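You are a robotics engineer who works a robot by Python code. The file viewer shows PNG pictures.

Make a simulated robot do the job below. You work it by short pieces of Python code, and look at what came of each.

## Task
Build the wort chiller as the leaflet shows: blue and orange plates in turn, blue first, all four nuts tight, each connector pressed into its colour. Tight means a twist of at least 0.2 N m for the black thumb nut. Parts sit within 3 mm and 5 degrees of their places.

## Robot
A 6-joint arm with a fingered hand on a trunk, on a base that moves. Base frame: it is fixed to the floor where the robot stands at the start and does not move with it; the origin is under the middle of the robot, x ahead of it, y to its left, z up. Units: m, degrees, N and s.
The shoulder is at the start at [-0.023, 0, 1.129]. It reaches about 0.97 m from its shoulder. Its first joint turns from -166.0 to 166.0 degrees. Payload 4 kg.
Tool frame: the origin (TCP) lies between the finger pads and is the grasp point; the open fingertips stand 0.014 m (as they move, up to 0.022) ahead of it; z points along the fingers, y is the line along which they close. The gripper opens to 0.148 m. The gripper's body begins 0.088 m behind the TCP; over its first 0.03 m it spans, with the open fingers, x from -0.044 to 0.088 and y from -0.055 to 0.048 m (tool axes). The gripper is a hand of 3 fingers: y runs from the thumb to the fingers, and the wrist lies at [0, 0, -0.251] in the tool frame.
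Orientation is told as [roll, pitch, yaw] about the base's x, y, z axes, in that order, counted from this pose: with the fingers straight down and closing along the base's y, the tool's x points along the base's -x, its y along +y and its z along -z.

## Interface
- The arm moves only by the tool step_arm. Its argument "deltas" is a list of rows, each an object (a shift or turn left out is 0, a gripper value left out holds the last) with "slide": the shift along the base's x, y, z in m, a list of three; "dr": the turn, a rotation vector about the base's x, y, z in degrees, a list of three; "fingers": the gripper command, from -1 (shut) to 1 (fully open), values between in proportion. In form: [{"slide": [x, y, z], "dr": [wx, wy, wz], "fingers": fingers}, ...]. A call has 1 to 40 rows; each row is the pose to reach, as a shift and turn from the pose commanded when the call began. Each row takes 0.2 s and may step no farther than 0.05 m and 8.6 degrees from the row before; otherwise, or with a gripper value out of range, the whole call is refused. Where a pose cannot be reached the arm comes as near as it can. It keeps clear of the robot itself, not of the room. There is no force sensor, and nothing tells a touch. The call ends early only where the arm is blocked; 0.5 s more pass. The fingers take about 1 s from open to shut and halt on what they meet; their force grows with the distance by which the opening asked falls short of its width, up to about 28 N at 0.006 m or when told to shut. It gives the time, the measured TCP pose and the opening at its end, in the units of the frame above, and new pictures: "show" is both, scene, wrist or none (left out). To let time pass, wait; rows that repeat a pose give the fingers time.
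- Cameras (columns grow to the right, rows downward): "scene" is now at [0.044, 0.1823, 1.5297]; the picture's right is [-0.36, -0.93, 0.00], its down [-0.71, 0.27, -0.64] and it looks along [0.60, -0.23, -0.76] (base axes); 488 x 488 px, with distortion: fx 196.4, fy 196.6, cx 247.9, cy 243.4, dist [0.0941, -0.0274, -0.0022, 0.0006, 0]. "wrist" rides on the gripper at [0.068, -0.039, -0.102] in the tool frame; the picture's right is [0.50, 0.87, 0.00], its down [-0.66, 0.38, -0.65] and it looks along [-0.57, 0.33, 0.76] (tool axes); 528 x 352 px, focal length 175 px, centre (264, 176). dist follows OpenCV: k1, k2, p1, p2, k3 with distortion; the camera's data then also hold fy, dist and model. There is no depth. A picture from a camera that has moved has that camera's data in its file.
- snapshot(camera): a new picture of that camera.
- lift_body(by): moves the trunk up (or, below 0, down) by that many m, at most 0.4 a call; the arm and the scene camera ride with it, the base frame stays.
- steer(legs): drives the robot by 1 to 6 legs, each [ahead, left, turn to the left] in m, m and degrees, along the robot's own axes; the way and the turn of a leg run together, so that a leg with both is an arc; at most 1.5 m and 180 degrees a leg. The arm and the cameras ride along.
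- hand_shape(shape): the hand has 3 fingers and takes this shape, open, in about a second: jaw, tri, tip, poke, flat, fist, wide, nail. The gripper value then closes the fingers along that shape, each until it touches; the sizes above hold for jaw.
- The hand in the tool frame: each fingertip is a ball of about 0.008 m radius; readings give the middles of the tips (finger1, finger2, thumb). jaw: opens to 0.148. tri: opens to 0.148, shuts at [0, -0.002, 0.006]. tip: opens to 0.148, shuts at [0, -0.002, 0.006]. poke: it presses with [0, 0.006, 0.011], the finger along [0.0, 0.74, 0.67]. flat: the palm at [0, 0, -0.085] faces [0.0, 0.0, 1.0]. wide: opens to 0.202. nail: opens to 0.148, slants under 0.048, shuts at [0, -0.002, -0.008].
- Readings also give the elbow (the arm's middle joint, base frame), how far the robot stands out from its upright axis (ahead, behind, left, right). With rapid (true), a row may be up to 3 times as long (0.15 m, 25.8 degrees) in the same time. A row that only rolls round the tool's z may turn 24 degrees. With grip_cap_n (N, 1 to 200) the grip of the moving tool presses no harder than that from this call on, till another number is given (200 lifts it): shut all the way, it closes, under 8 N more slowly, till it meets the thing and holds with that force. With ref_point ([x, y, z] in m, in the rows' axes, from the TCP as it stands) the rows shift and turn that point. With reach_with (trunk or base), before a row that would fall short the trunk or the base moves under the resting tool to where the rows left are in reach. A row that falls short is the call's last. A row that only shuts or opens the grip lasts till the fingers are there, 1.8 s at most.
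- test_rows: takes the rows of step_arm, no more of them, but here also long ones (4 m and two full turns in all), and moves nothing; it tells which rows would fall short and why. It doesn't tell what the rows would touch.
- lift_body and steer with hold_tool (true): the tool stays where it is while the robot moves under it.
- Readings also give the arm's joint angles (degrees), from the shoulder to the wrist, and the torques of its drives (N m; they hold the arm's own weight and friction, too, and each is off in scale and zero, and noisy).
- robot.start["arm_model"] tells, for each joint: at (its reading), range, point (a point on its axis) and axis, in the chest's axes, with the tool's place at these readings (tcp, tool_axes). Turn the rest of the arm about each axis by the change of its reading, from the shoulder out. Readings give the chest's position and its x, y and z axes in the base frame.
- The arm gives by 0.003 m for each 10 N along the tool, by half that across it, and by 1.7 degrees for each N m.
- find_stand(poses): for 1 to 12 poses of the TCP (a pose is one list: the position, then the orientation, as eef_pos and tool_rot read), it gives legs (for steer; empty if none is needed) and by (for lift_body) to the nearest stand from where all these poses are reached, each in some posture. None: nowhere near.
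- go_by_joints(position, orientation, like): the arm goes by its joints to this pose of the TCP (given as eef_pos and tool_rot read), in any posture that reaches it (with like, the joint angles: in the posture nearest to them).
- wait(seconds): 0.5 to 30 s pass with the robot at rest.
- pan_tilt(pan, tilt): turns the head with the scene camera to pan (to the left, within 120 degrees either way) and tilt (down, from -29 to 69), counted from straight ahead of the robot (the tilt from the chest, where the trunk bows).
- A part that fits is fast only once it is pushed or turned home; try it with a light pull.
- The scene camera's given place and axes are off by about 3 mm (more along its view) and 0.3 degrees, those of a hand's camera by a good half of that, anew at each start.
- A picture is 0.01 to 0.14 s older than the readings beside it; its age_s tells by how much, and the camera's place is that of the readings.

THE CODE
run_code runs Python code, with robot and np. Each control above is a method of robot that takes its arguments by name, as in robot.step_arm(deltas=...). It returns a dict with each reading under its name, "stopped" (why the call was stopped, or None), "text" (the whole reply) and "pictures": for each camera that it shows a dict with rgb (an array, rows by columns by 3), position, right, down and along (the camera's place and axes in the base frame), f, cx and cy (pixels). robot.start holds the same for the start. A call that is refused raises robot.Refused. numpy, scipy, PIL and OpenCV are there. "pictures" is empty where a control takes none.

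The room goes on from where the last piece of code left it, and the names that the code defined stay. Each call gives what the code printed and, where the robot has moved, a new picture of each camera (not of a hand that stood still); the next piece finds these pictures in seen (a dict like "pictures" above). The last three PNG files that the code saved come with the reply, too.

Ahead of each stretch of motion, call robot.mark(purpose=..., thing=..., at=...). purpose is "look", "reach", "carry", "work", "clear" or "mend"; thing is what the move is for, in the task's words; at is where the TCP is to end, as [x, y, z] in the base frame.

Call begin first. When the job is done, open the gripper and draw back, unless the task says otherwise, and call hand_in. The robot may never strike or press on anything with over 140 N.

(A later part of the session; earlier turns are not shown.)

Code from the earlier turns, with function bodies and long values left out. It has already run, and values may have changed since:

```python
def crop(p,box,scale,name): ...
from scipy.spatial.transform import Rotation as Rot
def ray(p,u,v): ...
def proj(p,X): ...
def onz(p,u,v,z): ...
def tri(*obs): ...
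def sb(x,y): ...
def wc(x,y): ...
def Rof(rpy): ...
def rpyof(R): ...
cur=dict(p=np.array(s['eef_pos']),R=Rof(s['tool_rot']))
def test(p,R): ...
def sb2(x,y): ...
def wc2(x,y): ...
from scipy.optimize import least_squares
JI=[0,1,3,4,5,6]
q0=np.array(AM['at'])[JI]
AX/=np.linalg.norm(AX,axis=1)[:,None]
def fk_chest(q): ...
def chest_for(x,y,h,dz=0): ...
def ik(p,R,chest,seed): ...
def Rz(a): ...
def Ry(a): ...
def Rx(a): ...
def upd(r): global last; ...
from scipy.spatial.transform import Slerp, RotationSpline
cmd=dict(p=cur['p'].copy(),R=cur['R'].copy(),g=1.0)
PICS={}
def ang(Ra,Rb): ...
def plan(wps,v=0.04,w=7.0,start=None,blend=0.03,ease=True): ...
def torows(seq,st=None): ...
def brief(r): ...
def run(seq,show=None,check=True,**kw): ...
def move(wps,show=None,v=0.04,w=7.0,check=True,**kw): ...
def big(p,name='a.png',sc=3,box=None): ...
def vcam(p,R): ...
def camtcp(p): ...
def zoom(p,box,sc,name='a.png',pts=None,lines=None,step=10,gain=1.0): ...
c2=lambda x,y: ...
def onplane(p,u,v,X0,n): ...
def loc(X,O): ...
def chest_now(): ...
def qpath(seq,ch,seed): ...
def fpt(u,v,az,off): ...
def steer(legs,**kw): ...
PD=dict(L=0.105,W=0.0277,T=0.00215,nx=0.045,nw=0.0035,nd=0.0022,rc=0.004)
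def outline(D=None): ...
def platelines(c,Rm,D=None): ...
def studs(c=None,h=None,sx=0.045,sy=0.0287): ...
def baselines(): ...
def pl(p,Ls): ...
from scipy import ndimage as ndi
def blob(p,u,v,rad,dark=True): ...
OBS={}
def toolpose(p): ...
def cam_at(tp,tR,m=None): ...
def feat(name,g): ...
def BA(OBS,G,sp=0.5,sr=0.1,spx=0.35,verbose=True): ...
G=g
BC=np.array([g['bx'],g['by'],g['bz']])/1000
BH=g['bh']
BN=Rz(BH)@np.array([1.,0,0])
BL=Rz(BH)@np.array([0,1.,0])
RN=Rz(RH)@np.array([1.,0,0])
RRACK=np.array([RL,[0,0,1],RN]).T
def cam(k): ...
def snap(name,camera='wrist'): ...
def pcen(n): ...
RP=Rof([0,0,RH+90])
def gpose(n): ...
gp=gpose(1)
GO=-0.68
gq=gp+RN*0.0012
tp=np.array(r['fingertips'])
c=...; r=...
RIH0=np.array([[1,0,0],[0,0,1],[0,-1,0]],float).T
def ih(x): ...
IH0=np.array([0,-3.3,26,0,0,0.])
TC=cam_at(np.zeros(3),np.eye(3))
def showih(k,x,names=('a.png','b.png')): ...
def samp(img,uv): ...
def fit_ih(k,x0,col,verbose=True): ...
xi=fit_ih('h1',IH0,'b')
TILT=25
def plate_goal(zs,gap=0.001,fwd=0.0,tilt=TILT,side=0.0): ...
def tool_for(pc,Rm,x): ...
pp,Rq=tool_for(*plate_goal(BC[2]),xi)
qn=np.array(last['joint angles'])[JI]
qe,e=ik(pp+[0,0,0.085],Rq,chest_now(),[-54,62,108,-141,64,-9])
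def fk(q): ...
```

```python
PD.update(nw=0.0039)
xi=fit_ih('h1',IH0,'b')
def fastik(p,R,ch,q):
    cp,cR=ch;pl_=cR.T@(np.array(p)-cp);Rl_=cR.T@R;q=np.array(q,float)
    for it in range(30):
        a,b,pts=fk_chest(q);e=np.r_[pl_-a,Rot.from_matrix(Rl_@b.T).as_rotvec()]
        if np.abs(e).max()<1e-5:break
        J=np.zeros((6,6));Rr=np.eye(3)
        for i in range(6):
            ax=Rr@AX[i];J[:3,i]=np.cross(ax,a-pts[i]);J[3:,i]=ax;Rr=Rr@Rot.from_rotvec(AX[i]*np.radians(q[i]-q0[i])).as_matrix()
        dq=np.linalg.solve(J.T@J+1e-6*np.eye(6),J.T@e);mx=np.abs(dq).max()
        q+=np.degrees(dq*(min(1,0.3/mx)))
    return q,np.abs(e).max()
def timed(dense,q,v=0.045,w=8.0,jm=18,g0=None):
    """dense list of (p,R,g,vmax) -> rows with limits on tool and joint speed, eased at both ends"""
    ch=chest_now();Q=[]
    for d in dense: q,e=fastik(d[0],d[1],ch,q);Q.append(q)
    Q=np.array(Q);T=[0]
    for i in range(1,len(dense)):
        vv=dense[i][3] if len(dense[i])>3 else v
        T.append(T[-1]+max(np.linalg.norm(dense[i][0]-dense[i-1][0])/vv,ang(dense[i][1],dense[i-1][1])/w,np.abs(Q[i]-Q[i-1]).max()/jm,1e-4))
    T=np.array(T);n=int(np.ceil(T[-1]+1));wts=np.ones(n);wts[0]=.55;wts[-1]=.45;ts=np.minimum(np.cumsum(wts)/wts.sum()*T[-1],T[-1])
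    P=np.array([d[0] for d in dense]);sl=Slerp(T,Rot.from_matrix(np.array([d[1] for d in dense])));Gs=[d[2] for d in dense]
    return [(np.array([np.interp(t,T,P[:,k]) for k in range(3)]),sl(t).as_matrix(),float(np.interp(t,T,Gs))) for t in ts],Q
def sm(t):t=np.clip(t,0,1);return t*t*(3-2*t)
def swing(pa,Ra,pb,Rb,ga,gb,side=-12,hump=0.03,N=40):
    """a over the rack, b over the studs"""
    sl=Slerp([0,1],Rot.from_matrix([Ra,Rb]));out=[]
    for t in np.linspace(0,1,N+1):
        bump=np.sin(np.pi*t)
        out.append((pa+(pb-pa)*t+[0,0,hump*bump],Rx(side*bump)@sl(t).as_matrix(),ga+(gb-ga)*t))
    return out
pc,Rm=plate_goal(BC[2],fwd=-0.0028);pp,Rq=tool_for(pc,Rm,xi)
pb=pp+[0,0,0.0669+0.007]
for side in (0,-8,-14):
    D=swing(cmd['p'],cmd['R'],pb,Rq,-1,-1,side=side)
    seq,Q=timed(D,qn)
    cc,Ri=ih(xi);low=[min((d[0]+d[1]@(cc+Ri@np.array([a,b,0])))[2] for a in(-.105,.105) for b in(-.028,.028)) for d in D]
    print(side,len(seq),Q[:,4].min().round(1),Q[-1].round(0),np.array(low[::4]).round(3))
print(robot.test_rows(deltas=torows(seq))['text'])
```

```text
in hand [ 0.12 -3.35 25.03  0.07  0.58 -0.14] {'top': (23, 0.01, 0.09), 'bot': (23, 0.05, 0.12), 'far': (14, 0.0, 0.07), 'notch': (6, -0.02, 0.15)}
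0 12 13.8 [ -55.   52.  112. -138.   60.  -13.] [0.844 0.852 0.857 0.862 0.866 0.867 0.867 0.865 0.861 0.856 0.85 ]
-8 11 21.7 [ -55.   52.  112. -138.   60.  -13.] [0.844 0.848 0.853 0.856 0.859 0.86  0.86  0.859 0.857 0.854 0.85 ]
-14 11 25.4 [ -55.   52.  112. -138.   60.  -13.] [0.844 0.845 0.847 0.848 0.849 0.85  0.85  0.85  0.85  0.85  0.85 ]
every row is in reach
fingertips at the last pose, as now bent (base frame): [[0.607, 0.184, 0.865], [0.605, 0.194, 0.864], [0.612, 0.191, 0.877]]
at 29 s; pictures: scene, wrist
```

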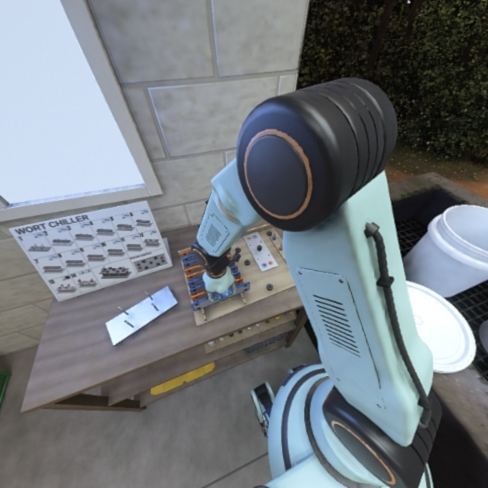

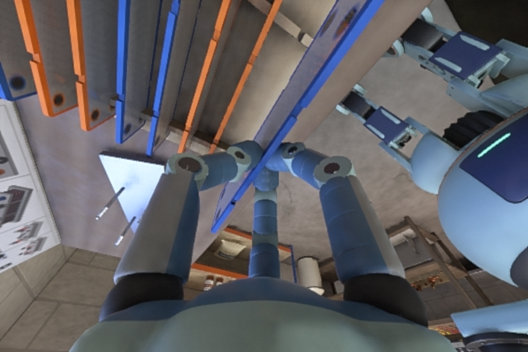

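```python
pb=pp+[0,0,0.0669+0.010]
D=swing(cmd['p'],cmd['R'],pb,Rq,-1,-1,side=-8,hump=0.04)
seq,Q=timed(D,qn,v=0.035,w=6.5,jm=14);print(len(seq))
robot.mark(purpose='carry',thing='first blue plate',at=pp.tolist())
r=run(seq);print(r['fingertips'],r['chest position'],r['robot x, y, heading'])
c=snap('p1a');print(camtcp(PICS['p1a'])[0],cmd['p'])
xi2=fit_ih('p1a',xi,'b')
def baselines():
    L=[np.array([q,q+[0,0,0.0669]]) for q in studs(sx=0.0452,sy=0.0291)]
    L.append(np.array([BC+Rz(BH)@np.array([a*0.0475,b*0.1145,0]) for a,b in[(-1,-1),(-1,1),(1,1),(1,-1),(-1,-1)]]));return L
zoom(c,(150,0,450,280),5,'a.png',lines=pl(c,baselines()))
```

```text
13
t=31.6 p=[0.6031, 0.1894, 0.8745] rot=[-64.6, 0.0, 103.0] gap=0.0046 q=[-55.0, 51.1, 0.0, 113.0, -137.7, 59.5, -13.6] stopped=None err mm [-1.  -0.2  1.7] deg 0.51
[[0.0054, 0.0041, 0.0043], [-0.0047, 0.0039, 0.0053], [-0.0001, -0.01, 0.0048]] [0.0805, -0.2028, 1.1325] [0.1351, -0.2064, -5.3]
[0.6037 0.1907 0.8725] [0.6041 0.1896 0.8728]
in hand [ 1.45 -3.73 24.29 -0.69  1.46 -0.1 ] {'top': (2, 1.81, 0.19), 'bot': (18, 0.23, 0.26), 'far': (14, 0.0, 0.11), 'notch': (6, 0.01, 0.12)}
at 32 s; pictures: scene, wrist, a.png
```

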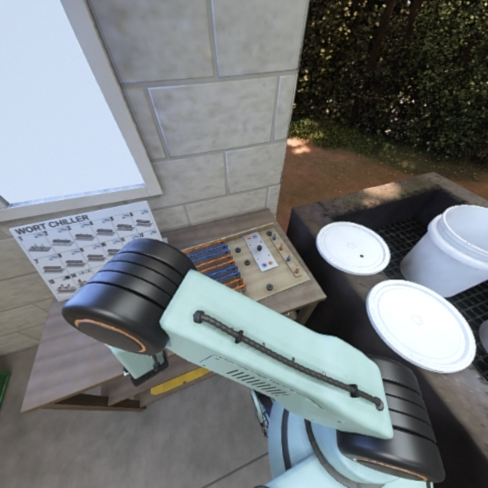

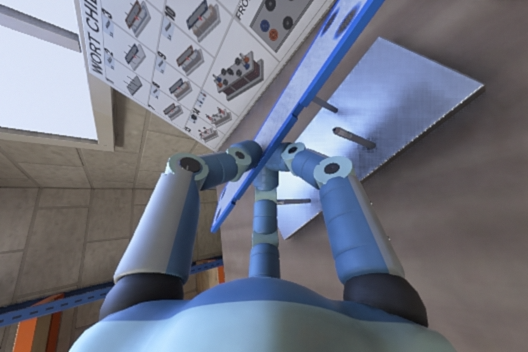

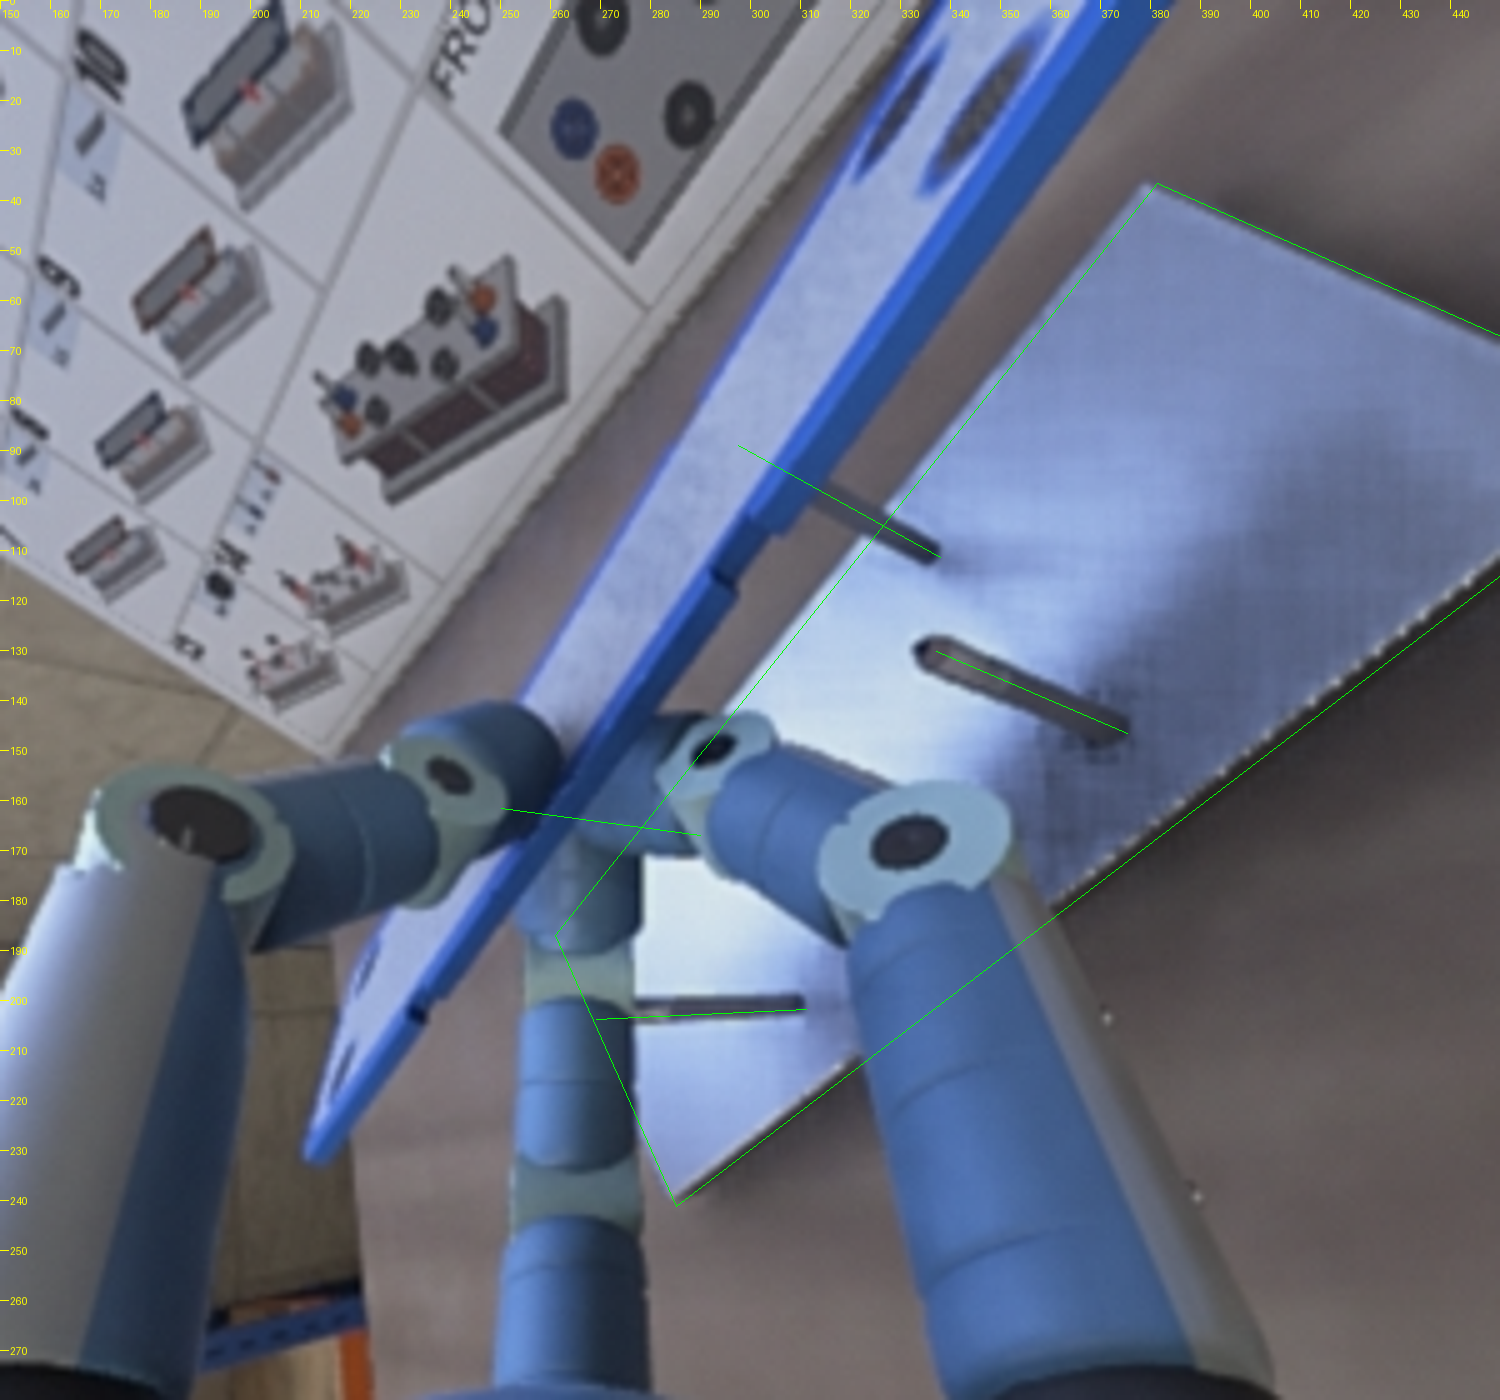

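```python
zoom(c,(300,75,400,165),13,'a.png');zoom(c,(360,25,500,105),10,'b.png');zoom(c,(265,175,335,250),13,'c.png')
```

```text
at 32 s; pictures: a.png, b.png, c.png
```

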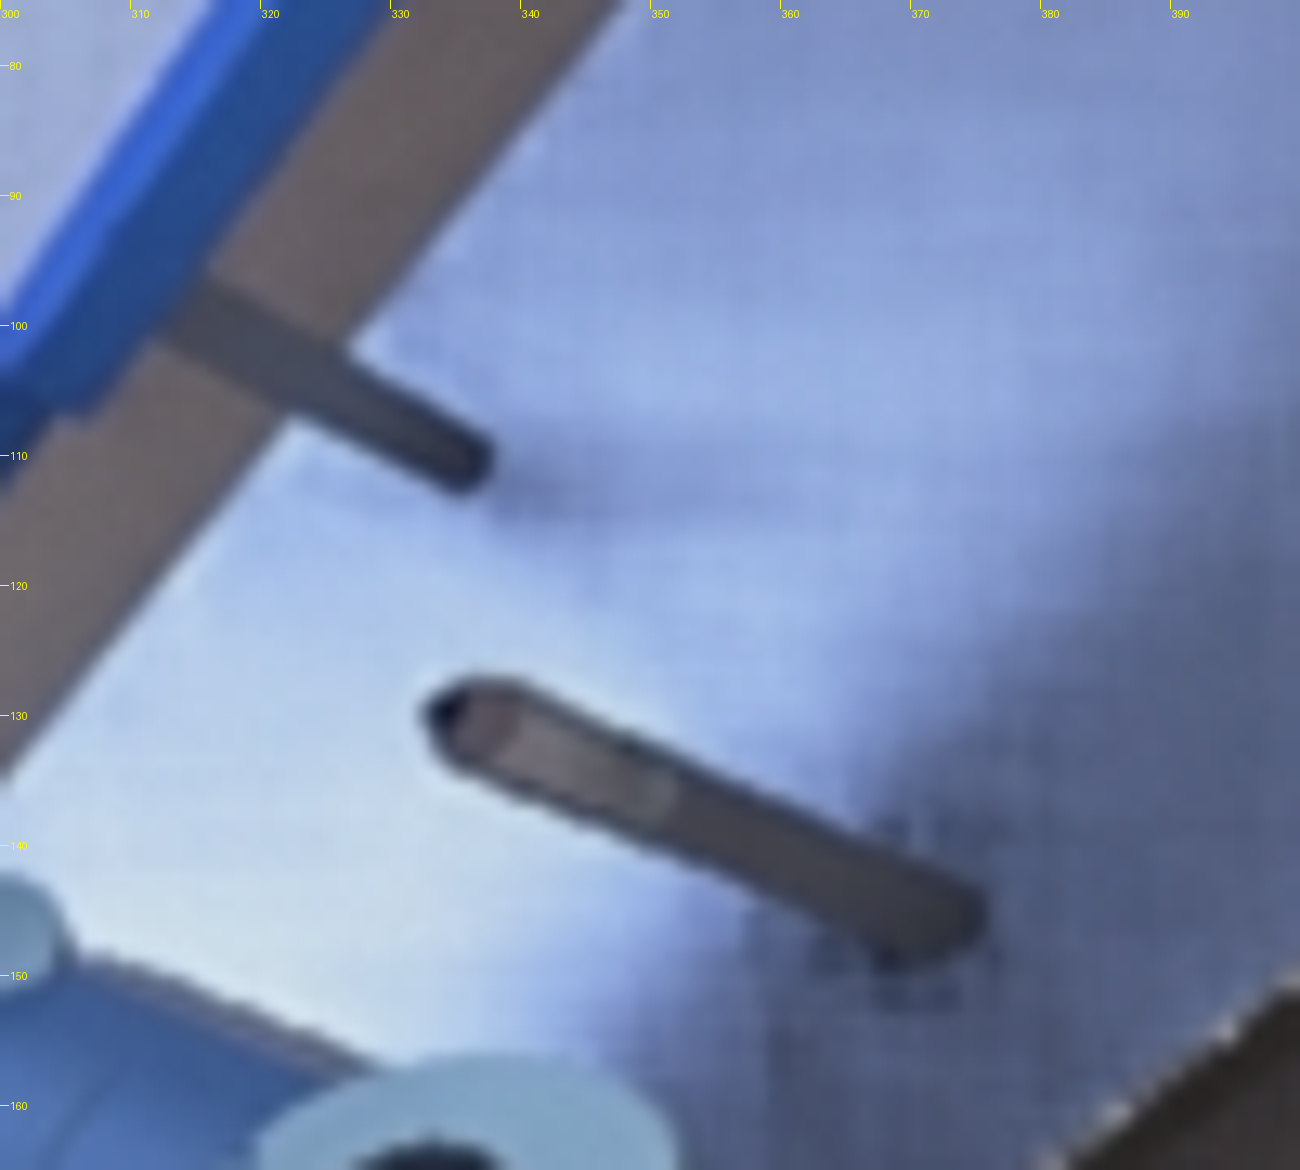

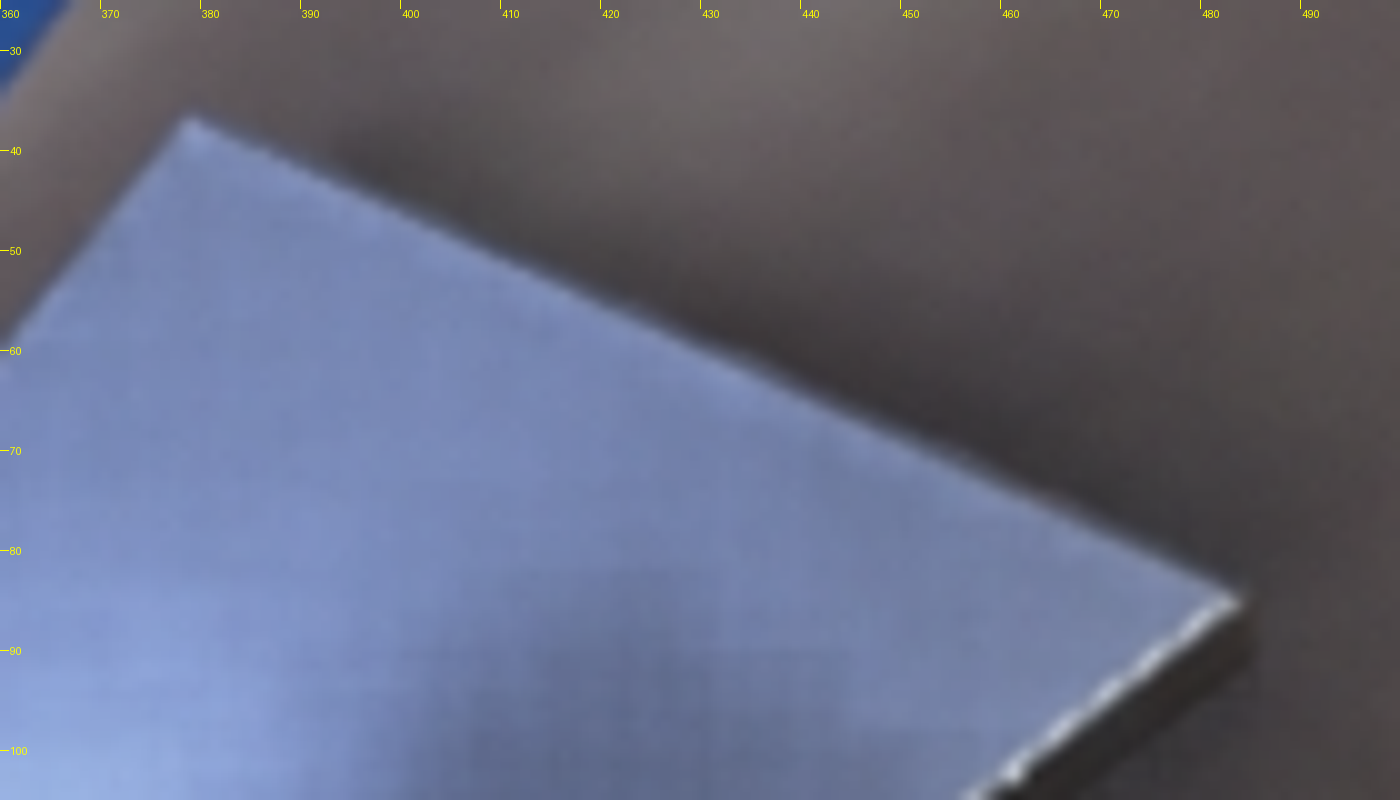

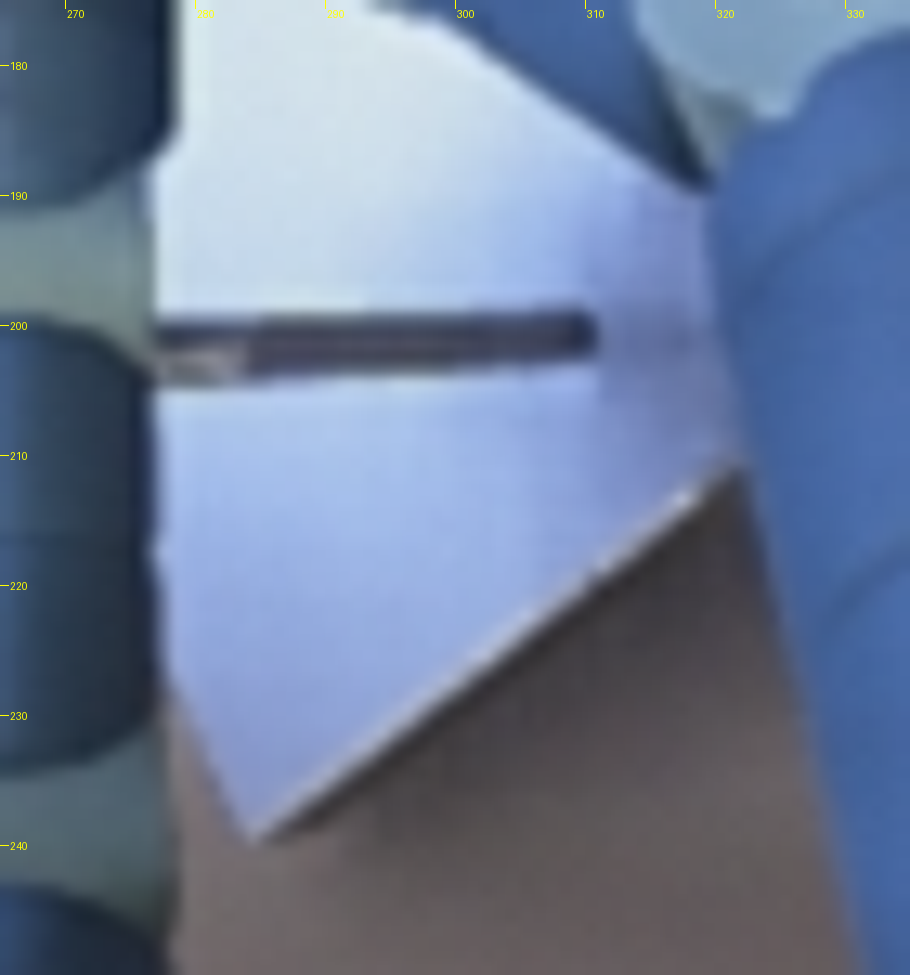

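```python
OBS['p1a']=dict(D=(378.6,36.3),A=(484.5,85.0),B=(284.2,240.0),t1=(334.1,129.9),s3=(335.8,110.3),s2=(309.7,200.7),s1=(373.3,145.5))
m,dd2,g=BA(OBS,G,sp=0.6,sr=0.12)
print(camtcp(PICS['p1a'])[1].round(4),rpyof(camtcp(PICS['p1a'])[1]),rpyof(PICS['p1a']['tR']),rpyof(PICS['p1a']['cR']))
```

```text
rms 0.5 mount [-0.03  0.44 -1.39  0.12  0.07  0.21  0.17] +- [0.49 0.67 0.92 0.09 0.09 0.13 0.2 ]
w3 [ 0.11  0.27 -0.28 -0.09 -0.03 -0.01]
w2 [-0.04 -0.19 -0.14 -0.06  0.02 -0.03]
w5 [ 0.13  0.04  0.47 -0.03  0.05  0.02]
w6 [ 0.1   0.22 -0.25 -0.06  0.06 -0.02]
p1a [-0.3  -0.35  0.22  0.    0.09  0.03]
{'bx': (628.01, 0.66), 'by': (195.79, 0.67), 'bz': (773.95, 1.24), 'bh': (12.32, 0.14), 'bw': (47.72, 0.22), 'bl': (114.71, 0.45), 'sx': (45.38, 0.2), 'sy': (29.24, 0.15), 'sh': (66.97, 0.33), 'rx': (630.87, 0.55), 'ry': (-91.63, 0.67), 'rz': (811.99, 1.16), 'rh': (-3.81, 0.16), 'rp': (32.03, 0.14), 'hx': (87.88, 0.31), 'dn1': (0.0, 0.4), 'dl1': (-0.0, 0.4), 'dn2': (0.0, 0.4), 'dl2': (0.0, 0.4), 'dn3': (0.12, 0.31), 'dl3': (0.0, 0.25), 'dn4': (-0.05, 0.28), 'dl4': (0.05, 0.24), 'dn5': (-0.09, 0.23), 'dl5': (-0.02, 0.22), 'dn6': (0.01, 0.22), 'dl6': (-0.01, 0.21), 'dn7': (0.05, 0.25), 'dl7': (-0.0, 0.22), 'dn8': (-0.16, 0.31), 'dl8': (0.15, 0.27), 'dn9': (0.07, 0.34), 'dl9': (-0.08, 0.3), 'dn10': (0.06, 0.36), 'dl10': (-0.09, 0.31)}
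[[ 0.2232 -0.4184  0.8804]
 [-0.9748 -0.093   0.203 ]
 [-0.003  -0.9035 -0.4286]] [-64.6181  -0.1735 102.8998] [-64.6   0.  103. ] [-64.9292  -0.3704 102.883 ]
at 32 s; pictures: none, as the robot has not moved
```

```python
MOUNT=m.copy();G=g;dd=dd2
BC=np.array([g['bx'],g['by'],g['bz']])/1000;BH=g['bh'];BN=Rz(BH)@np.array([1.,0,0]);BL=Rz(BH)@np.array([0,1.,0])
RH=g['rh'];RN=Rz(RH)@np.array([1.,0,0]);RL=Rz(RH)@np.array([0,1.,0]);RRACK=np.array([RL,[0,0,1],RN]).T
RO=np.array([g['rx'],g['ry'],g['rz']-14.3])/1000
def pcen(n): return RO+RN*(0.00235+(n-5)*0.03203)
RP=Rof([0,0,RH+90]);TC=cam_at(np.zeros(3),np.eye(3));SX,SY,SH,SR=0.04538,0.02924,0.067,0.0025
def edgefit(k,F,tf,x0,prior,psig,rngs=(4,2.5,1.5),verbose=True,name=''):
    """F: (name,P,tangent,normal,img,kind,sigma,thr); tf(x,P)->points in tool frame"""
    x=np.array(x0,float)
    for rng in rngs:
        M=[]
        for nm,P,tg,nd,img,kind,sg,thr in F:
            P=np.array(P,float);u=proj(TC,tf(x,np.array([P,P+np.array(tg)*1e-4,P+np.array(nd)*1e-4])))
            if not(3<u[0,0]<525 and 3<u[0,1]<349):continue
            t=u[1]-u[0];t/=np.linalg.norm(t);n=np.array([-t[1],t[0]])
            if n@(u[2]-u[0])<0:n=-n
            rr=min(rng,2.5) if nm in('top',) else rng
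            ss=np.arange(-rr-.5,rr+.51,0.1);of=np.array([-1,0,1])*(0.3 if nm=='notch' else 1.2)
            pr=samp(img,u[0]+ss[:,None,None]*n+of[None,:,None]*t).mean(1)
            sc=dict(rise=pr[10:]-pr[:-10],fall=pr[:-10]-pr[10:],valley=pr[10:]+pr[:-10]-2*pr[5:-5])[kind]
            i=np.argmax(sc)
            if 0<i<len(sc)-1 and sc[i]>thr:M.append((nm,P,u[0]+(ss[5+i]-BIAS.get(name+nm,0))*n,n,sg))
        Ps=np.array([a[1] for a in M]);U=np.array([a[2] for a in M]);N=np.array([a[3] for a in M]);sg=np.array([a[4] for a in M])
        f=lambda x:np.r_[((proj(TC,tf(x,Ps))-U)*N).sum(1)/sg,(x-prior)/psig]
        r=least_squares(f,x,loss='soft_l1');x=r.x
    res=r.fun[:len(M)]*sg;st={}
    for nm in dict.fromkeys(a[0] for a in F):
        e=[v for v,a in zip(res,M) if a[0]==nm];st[nm]=(len(e),round(float(np.median(e)),2),round(float(np.std(e)),2)) if e else (0,0,0)
    if verbose:print(name,x.round(2),st)
    return x,st
BIAS={}
def imgs(k):
    rgb=PICS[k]['rgb'].astype(float);return rgb@np.array([.299,.587,.114]),rgb[...,2]-rgb[...,0],rgb
def tfih(x,P):
    cc,Rm=ih(x);return cc+P@Rm.T
def fit_ih2(k,x0,col,psig=(3,1.5,1.5,4,3,3),prior=None,**kw):
    Y,C,rgb=imgs(k);C=C*(1 if col=='b' else -1);D_=rgb[...,0] if col=='b' else rgb[...,2];B_=rgb[...,2] if col=='b' else rgb[...,0]
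    W,T,nx,nw=PD['W'],PD['T'],PD['nx'],PD['nw'];F=[]
    for a in np.r_[np.linspace(.053,.078,8),np.linspace(.02,.038,5),np.linspace(-.038,-.026,3),np.linspace(-.08,-.054,5)]:
        F.append(('inner',[a,-W+0.0037,T],[1,0,0],[0,0,-1],D_,'fall',.25,10))
        F.append(('top',[a,-W,T],[1,0,0],[0,0,-1],B_,'fall',.3,5));F.append(('bot',[a,-W,-T],[1,0,0],[0,0,1],C,'rise',.6,5))
    for a in np.r_[np.linspace(.055,.078,8),np.linspace(.016,.038,6)]: F.append(('far',[a,W-0.0037,T],[1,0,0],[0,1,0],D_,'fall',.3,8))
    for a in (nx-nw,-nx-nw):
        for c_ in(-0.0008,0,0.0008):F.append(('notch',[a,-W,c_],[0,0,1],[-1,0,0],B_,'rise',.2,5))
    return edgefit(k,F,tfih,x0,IH0 if prior is None else prior,np.array(psig),name='ih'+col,**kw)
def fit_base(k,psig=(1.5,1.5,1.5,.15,.15,.2),**kw):
    """returns the tool pose that fits the base plate as modelled"""
    Y,C,rgb=imgs(k);B_=rgb[...,2];tp,tR=toolpose(PICS[k]);bw,bl=G['bw']/1000,G['bl']/1000;F=[]
    for a in np.linspace(-.042,.042,14):F.append(('end',[a,-bl,0],[1,0,0],[0,-1,0],B_,'fall',.3,8))
    for b in np.r_[np.linspace(-.11,-.04,14),np.linspace(.06,.108,8)]:F.append(('near',[-bw,b,0],[0,1,0],[-1,0,0],B_,'fall',.3,8))
    for b in np.linspace(-.11,-.06,8):F.append(('farb',[bw,b,0],[0,1,0],[1,0,0],B_,'fall',.3,8))
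    for a in np.linspace(-.044,-.028,5):F.append(('lend',[a,bl,0],[1,0,0],[0,1,0],B_,'fall',.3,8))
    def pose(x):return tp+x[:3]/1000,Rot.from_rotvec(x[3:],degrees=True).as_matrix()@tR
    def tf(x,P):
        a,R=pose(x);return (BC+P@Rz(BH).T-a)@R
    x,st=edgefit(k,F,tf,np.zeros(6),np.zeros(6),np.array(psig),name='base',**kw);return (*pose(x),x,st)
xi=fit_ih('h1',IH0,'b')
x2,st=fit_ih2('p1a',xi,'b');x3,st=fit_ih2('p1a',xi,'b',psig=[.01]*6,prior=xi)
tp_,tR_,xb,stb=fit_base('p1a');print(dd['p1a'])
a=PICS['h1']['rgb'];b=PICS['p1a']['rgb']
zoom(np.concatenate([a[70:135,275:330],b[70:135,275:330]],1),(0,0,110,65),14,'a.png');zoom(np.concatenate([a[180:240,205:250],b[180:240,205:250]],1),(0,0,90,60),16,'b.png')
```

```text
in hand [ 0.41 -2.88 23.89 -0.03  0.61 -0.07] {'top': (23, 0.02, 0.11), 'bot': (23, 0.06, 0.12), 'far': (14, 0.01, 0.07), 'notch': (6, -0.02, 0.15)}
ihb [ 1.01 -2.68 23.87 -0.73  0.74 -0.06] {'inner': (21, 0.73, 0.24), 'top': (21, -0.77, 0.16), 'bot': (20, -0.01, 0.12), 'far': (14, 0.02, 0.04), 'notch': (6, 0.04, 0.12)}
ihb [ 0.42 -2.87 23.89 -0.04  0.61 -0.07] {'inner': (21, 0.8, 0.22), 'top': (21, -0.6, 0.16), 'bot': (20, -0.2, 0.14), 'far': (14, 0.7, 0.08), 'notch': (6, 0.6, 0.24)}
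base [ 0.01 -0.38  0.01 -0.    0.02 -0.06] {'end': (14, 0.01, 0.07), 'near': (22, 0.0, 0.13), 'farb': (8, 0.01, 0.09), 'lend': (5, 0.02, 0.14)}
[-0.3025 -0.3529  0.2243  0.0033  0.0911  0.028 ]
at 32 s; pictures: a.png, b.png
```

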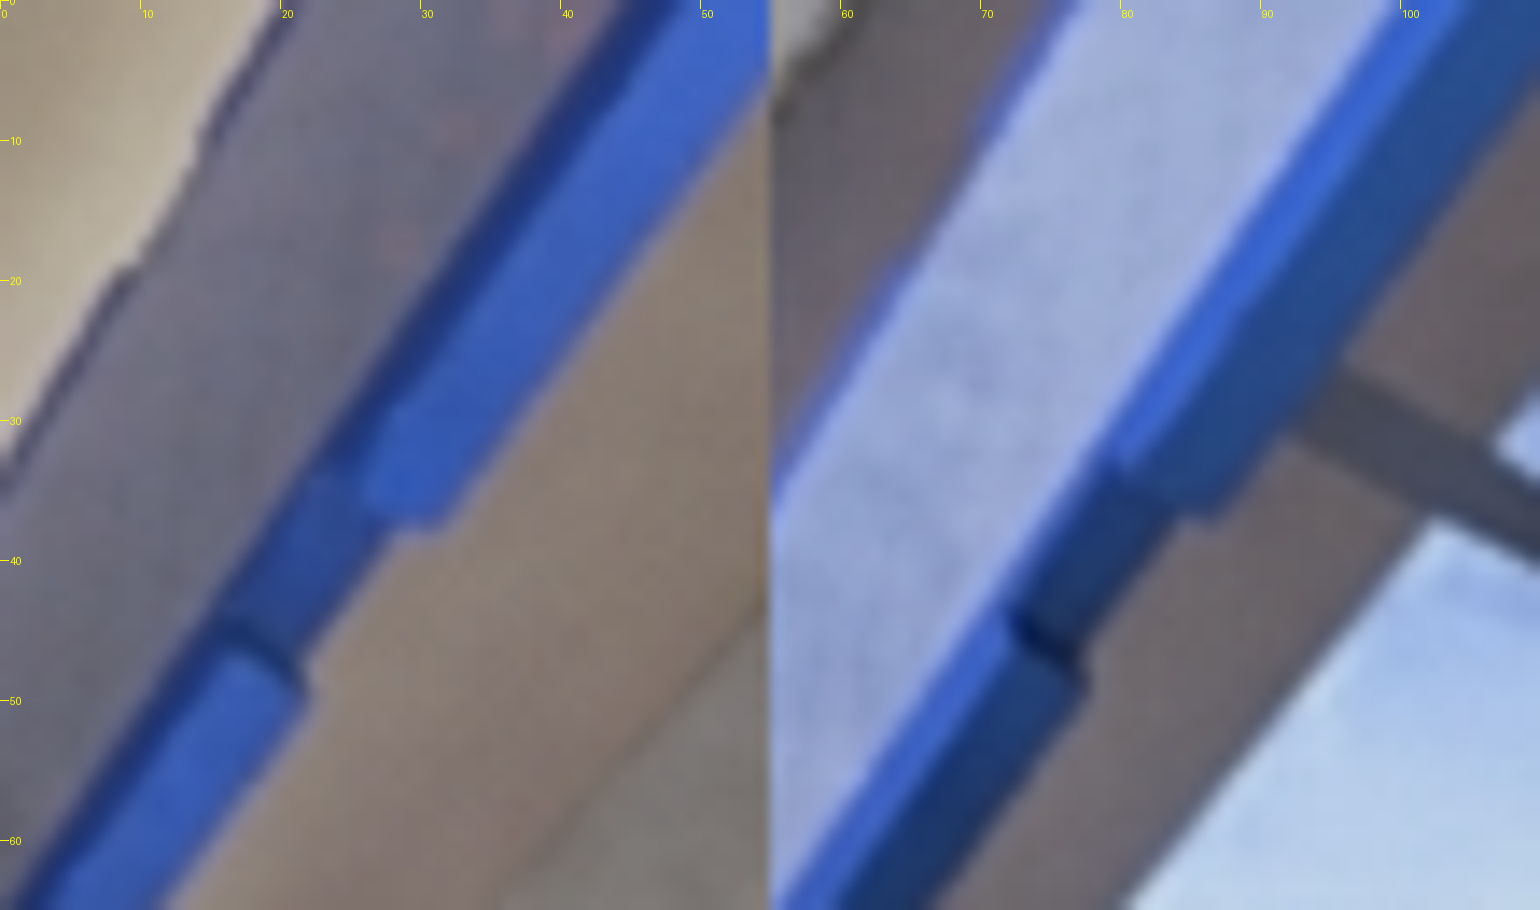

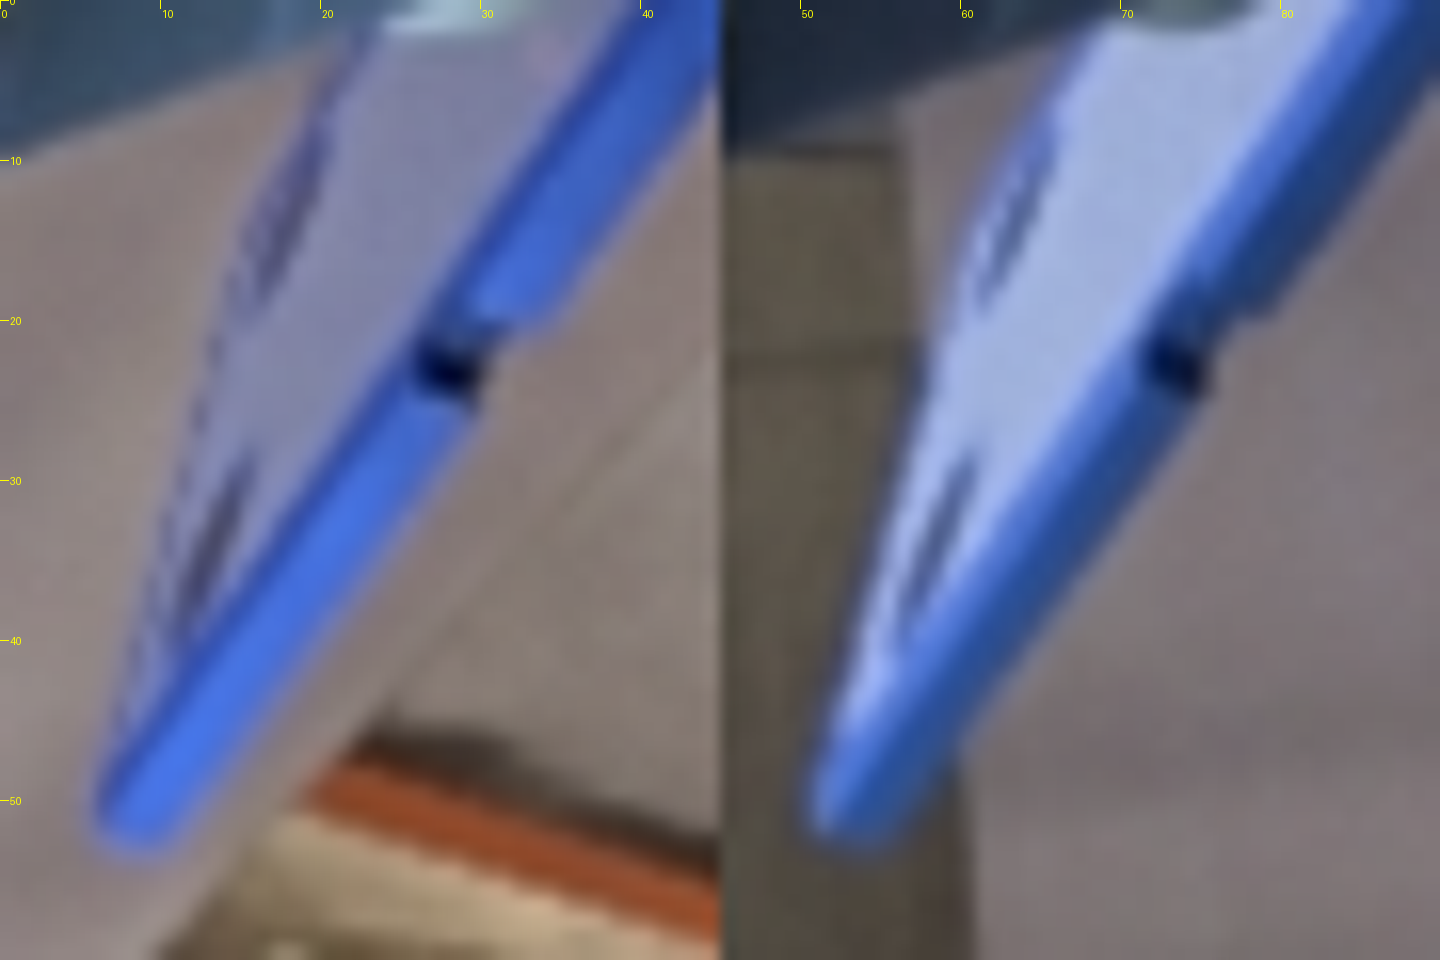

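```python
BIAS.update(ihbinner=-0.78,ihbtop=0.68,ihbbot=0.1,ihbfar=-0.45,ihbnotch=-0.3)
IH0=np.array([0.4,-2.9,24,0,0,0.])
def plate_goal(zs,gap=0.001,fwd=0.0,tilt=TILT,side=0.0):
    t=np.radians(tilt);b=BN*np.cos(t)-np.array([0,0,np.sin(t)]);c=BN*np.sin(t)+np.array([0,0,np.cos(t)]);a=np.cross(b,c)
    Rm=np.array([a,b,c]).T;W,T=PD['W'],PD['T']
    h=(SY-SR)+fwd-((W-PD['nd'])*np.cos(t)+T*np.sin(t))
    return BC*[1,1,0]+BN*h+BL*side+[0,0,zs+gap+W*np.sin(t)+T*np.cos(t)],Rm
def anchor(tp,tR): cmd['p']=tp.copy();cmd['R']=tR.copy()
def report(tp,tR,x):
    cc,Ri=ih(x);pc=tp+tR@cc;Rm=tR@Ri;Rb=Rz(BH);W,T,nd=PD['W'],PD['T'],PD['nd']
    f=lambda P:(Rb.T@(pc+Rm@np.array(P)-BC)*1000).round(1)
    print('far notch floors R,L',f([PD['nx'],W-nd,T]),f([-PD['nx'],W-nd,T]),'near',f([PD['nx'],-W+nd,-T]),f([-PD['nx'],-W+nd,-T]),'far low corners z',f([.1,W,-T])[2],f([-.1,W,-T])[2])
xi,_=fit_ih2('p1a',IH0,'b');tp_,tR_,xb,stb=fit_base('p1a');report(tp_,tR_,xi)
anchor(tp_,tR_)
pm,Rq=tool_for(*plate_goal(BC[2],gap=0.036,fwd=-0.003),xi)
print(pm,cmd['p'])
r=move([(pm+[0,0,0.035],Rq),(pm,Rq)],v=[0.008,0.012])
c=snap('p1b');xi,_=fit_ih2('p1b',xi,'b');tp_,tR_,xb,stb=fit_base('p1b');report(tp_,tR_,xi)
def baselines():
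    L=[np.array([q,q+[0,0,SH]]) for q in studs(sx=SX,sy=SY)]
    L.append(np.array([BC+Rz(BH)@np.array([a*G['bw']/1000,b*G['bl']/1000,0]) for a,b in[(-1,-1),(-1,1),(1,1),(1,-1),(-1,-1)]]));return L
def camfit(k,tp,tR):
    c=cam_at(tp,tR);c['rgb']=PICS[k]['rgb'];return c
c=camfit('p1b',tp_,tR_);zoom(c,(190,20,390,250),6,'a.png',lines=pl(c,baselines()));zoom(c,(255,60,345,150),14,'b.png')
```

```text
ihb [ 0.94 -2.85 23.58 -0.35  0.8  -0.13] {'inner': (21, 0.02, 0.22), 'top': (21, 0.08, 0.19), 'bot': (20, -0.1, 0.15), 'far': (14, -0.05, 0.08), 'notch': (6, 0.04, 0.12)}
base [ 0.01 -0.38  0.01 -0.    0.02 -0.06] {'end': (14, 0.01, 0.07), 'near': (22, 0.0, 0.13), 'farb': (8, 0.01, 0.09), 'lend': (5, 0.02, 0.14)}
far notch floors R,L [ 20.8 -46.9  83.2] [20.9 43.5 82.7] near [-26.2 -46.8 100.9] [-26.   43.6 100.5] far low corners z 78.3 77.3
[0.6059 0.1916 0.831 ] [0.6036 0.1895 0.8733]
t=32.9 p=[0.6058, 0.191, 0.8305] rot=[-65.6, -0.5, 103.1] gap=0.0046 q=[-54.3, 58.0, 0.0, 109.3, -140.1, 62.7, -10.4] stopped=None err mm [-0.1 -0.6 -0.5] deg 0.28
ihb [-0.61 -1.86 27.09  0.04  0.61 -0.1 ] {'inner': (21, 0.03, 0.17), 'top': (21, -0.02, 0.21), 'bot': (18, -0.26, 0.4), 'far': (14, 0.04, 0.11), 'notch': (5, -0.02, 0.63)}
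base [ 2.09 -0.77 -2.99  0.08  0.11 -0.13] {'end': (12, -0.01, 0.06), 'near': (19, 0.07, 0.34), 'farb': (8, -0.0, 0.15), 'lend': (0, 0, 0)}
far notch floors R,L [ 28.3 -44.9  35.7] [28.2 45.5 36.1] near [-19.  -45.   52.5] [-19.   45.4  52.9] far low corners z 30.2 31.2
at 33 s; pictures: scene, wrist, a.png, b.png
```

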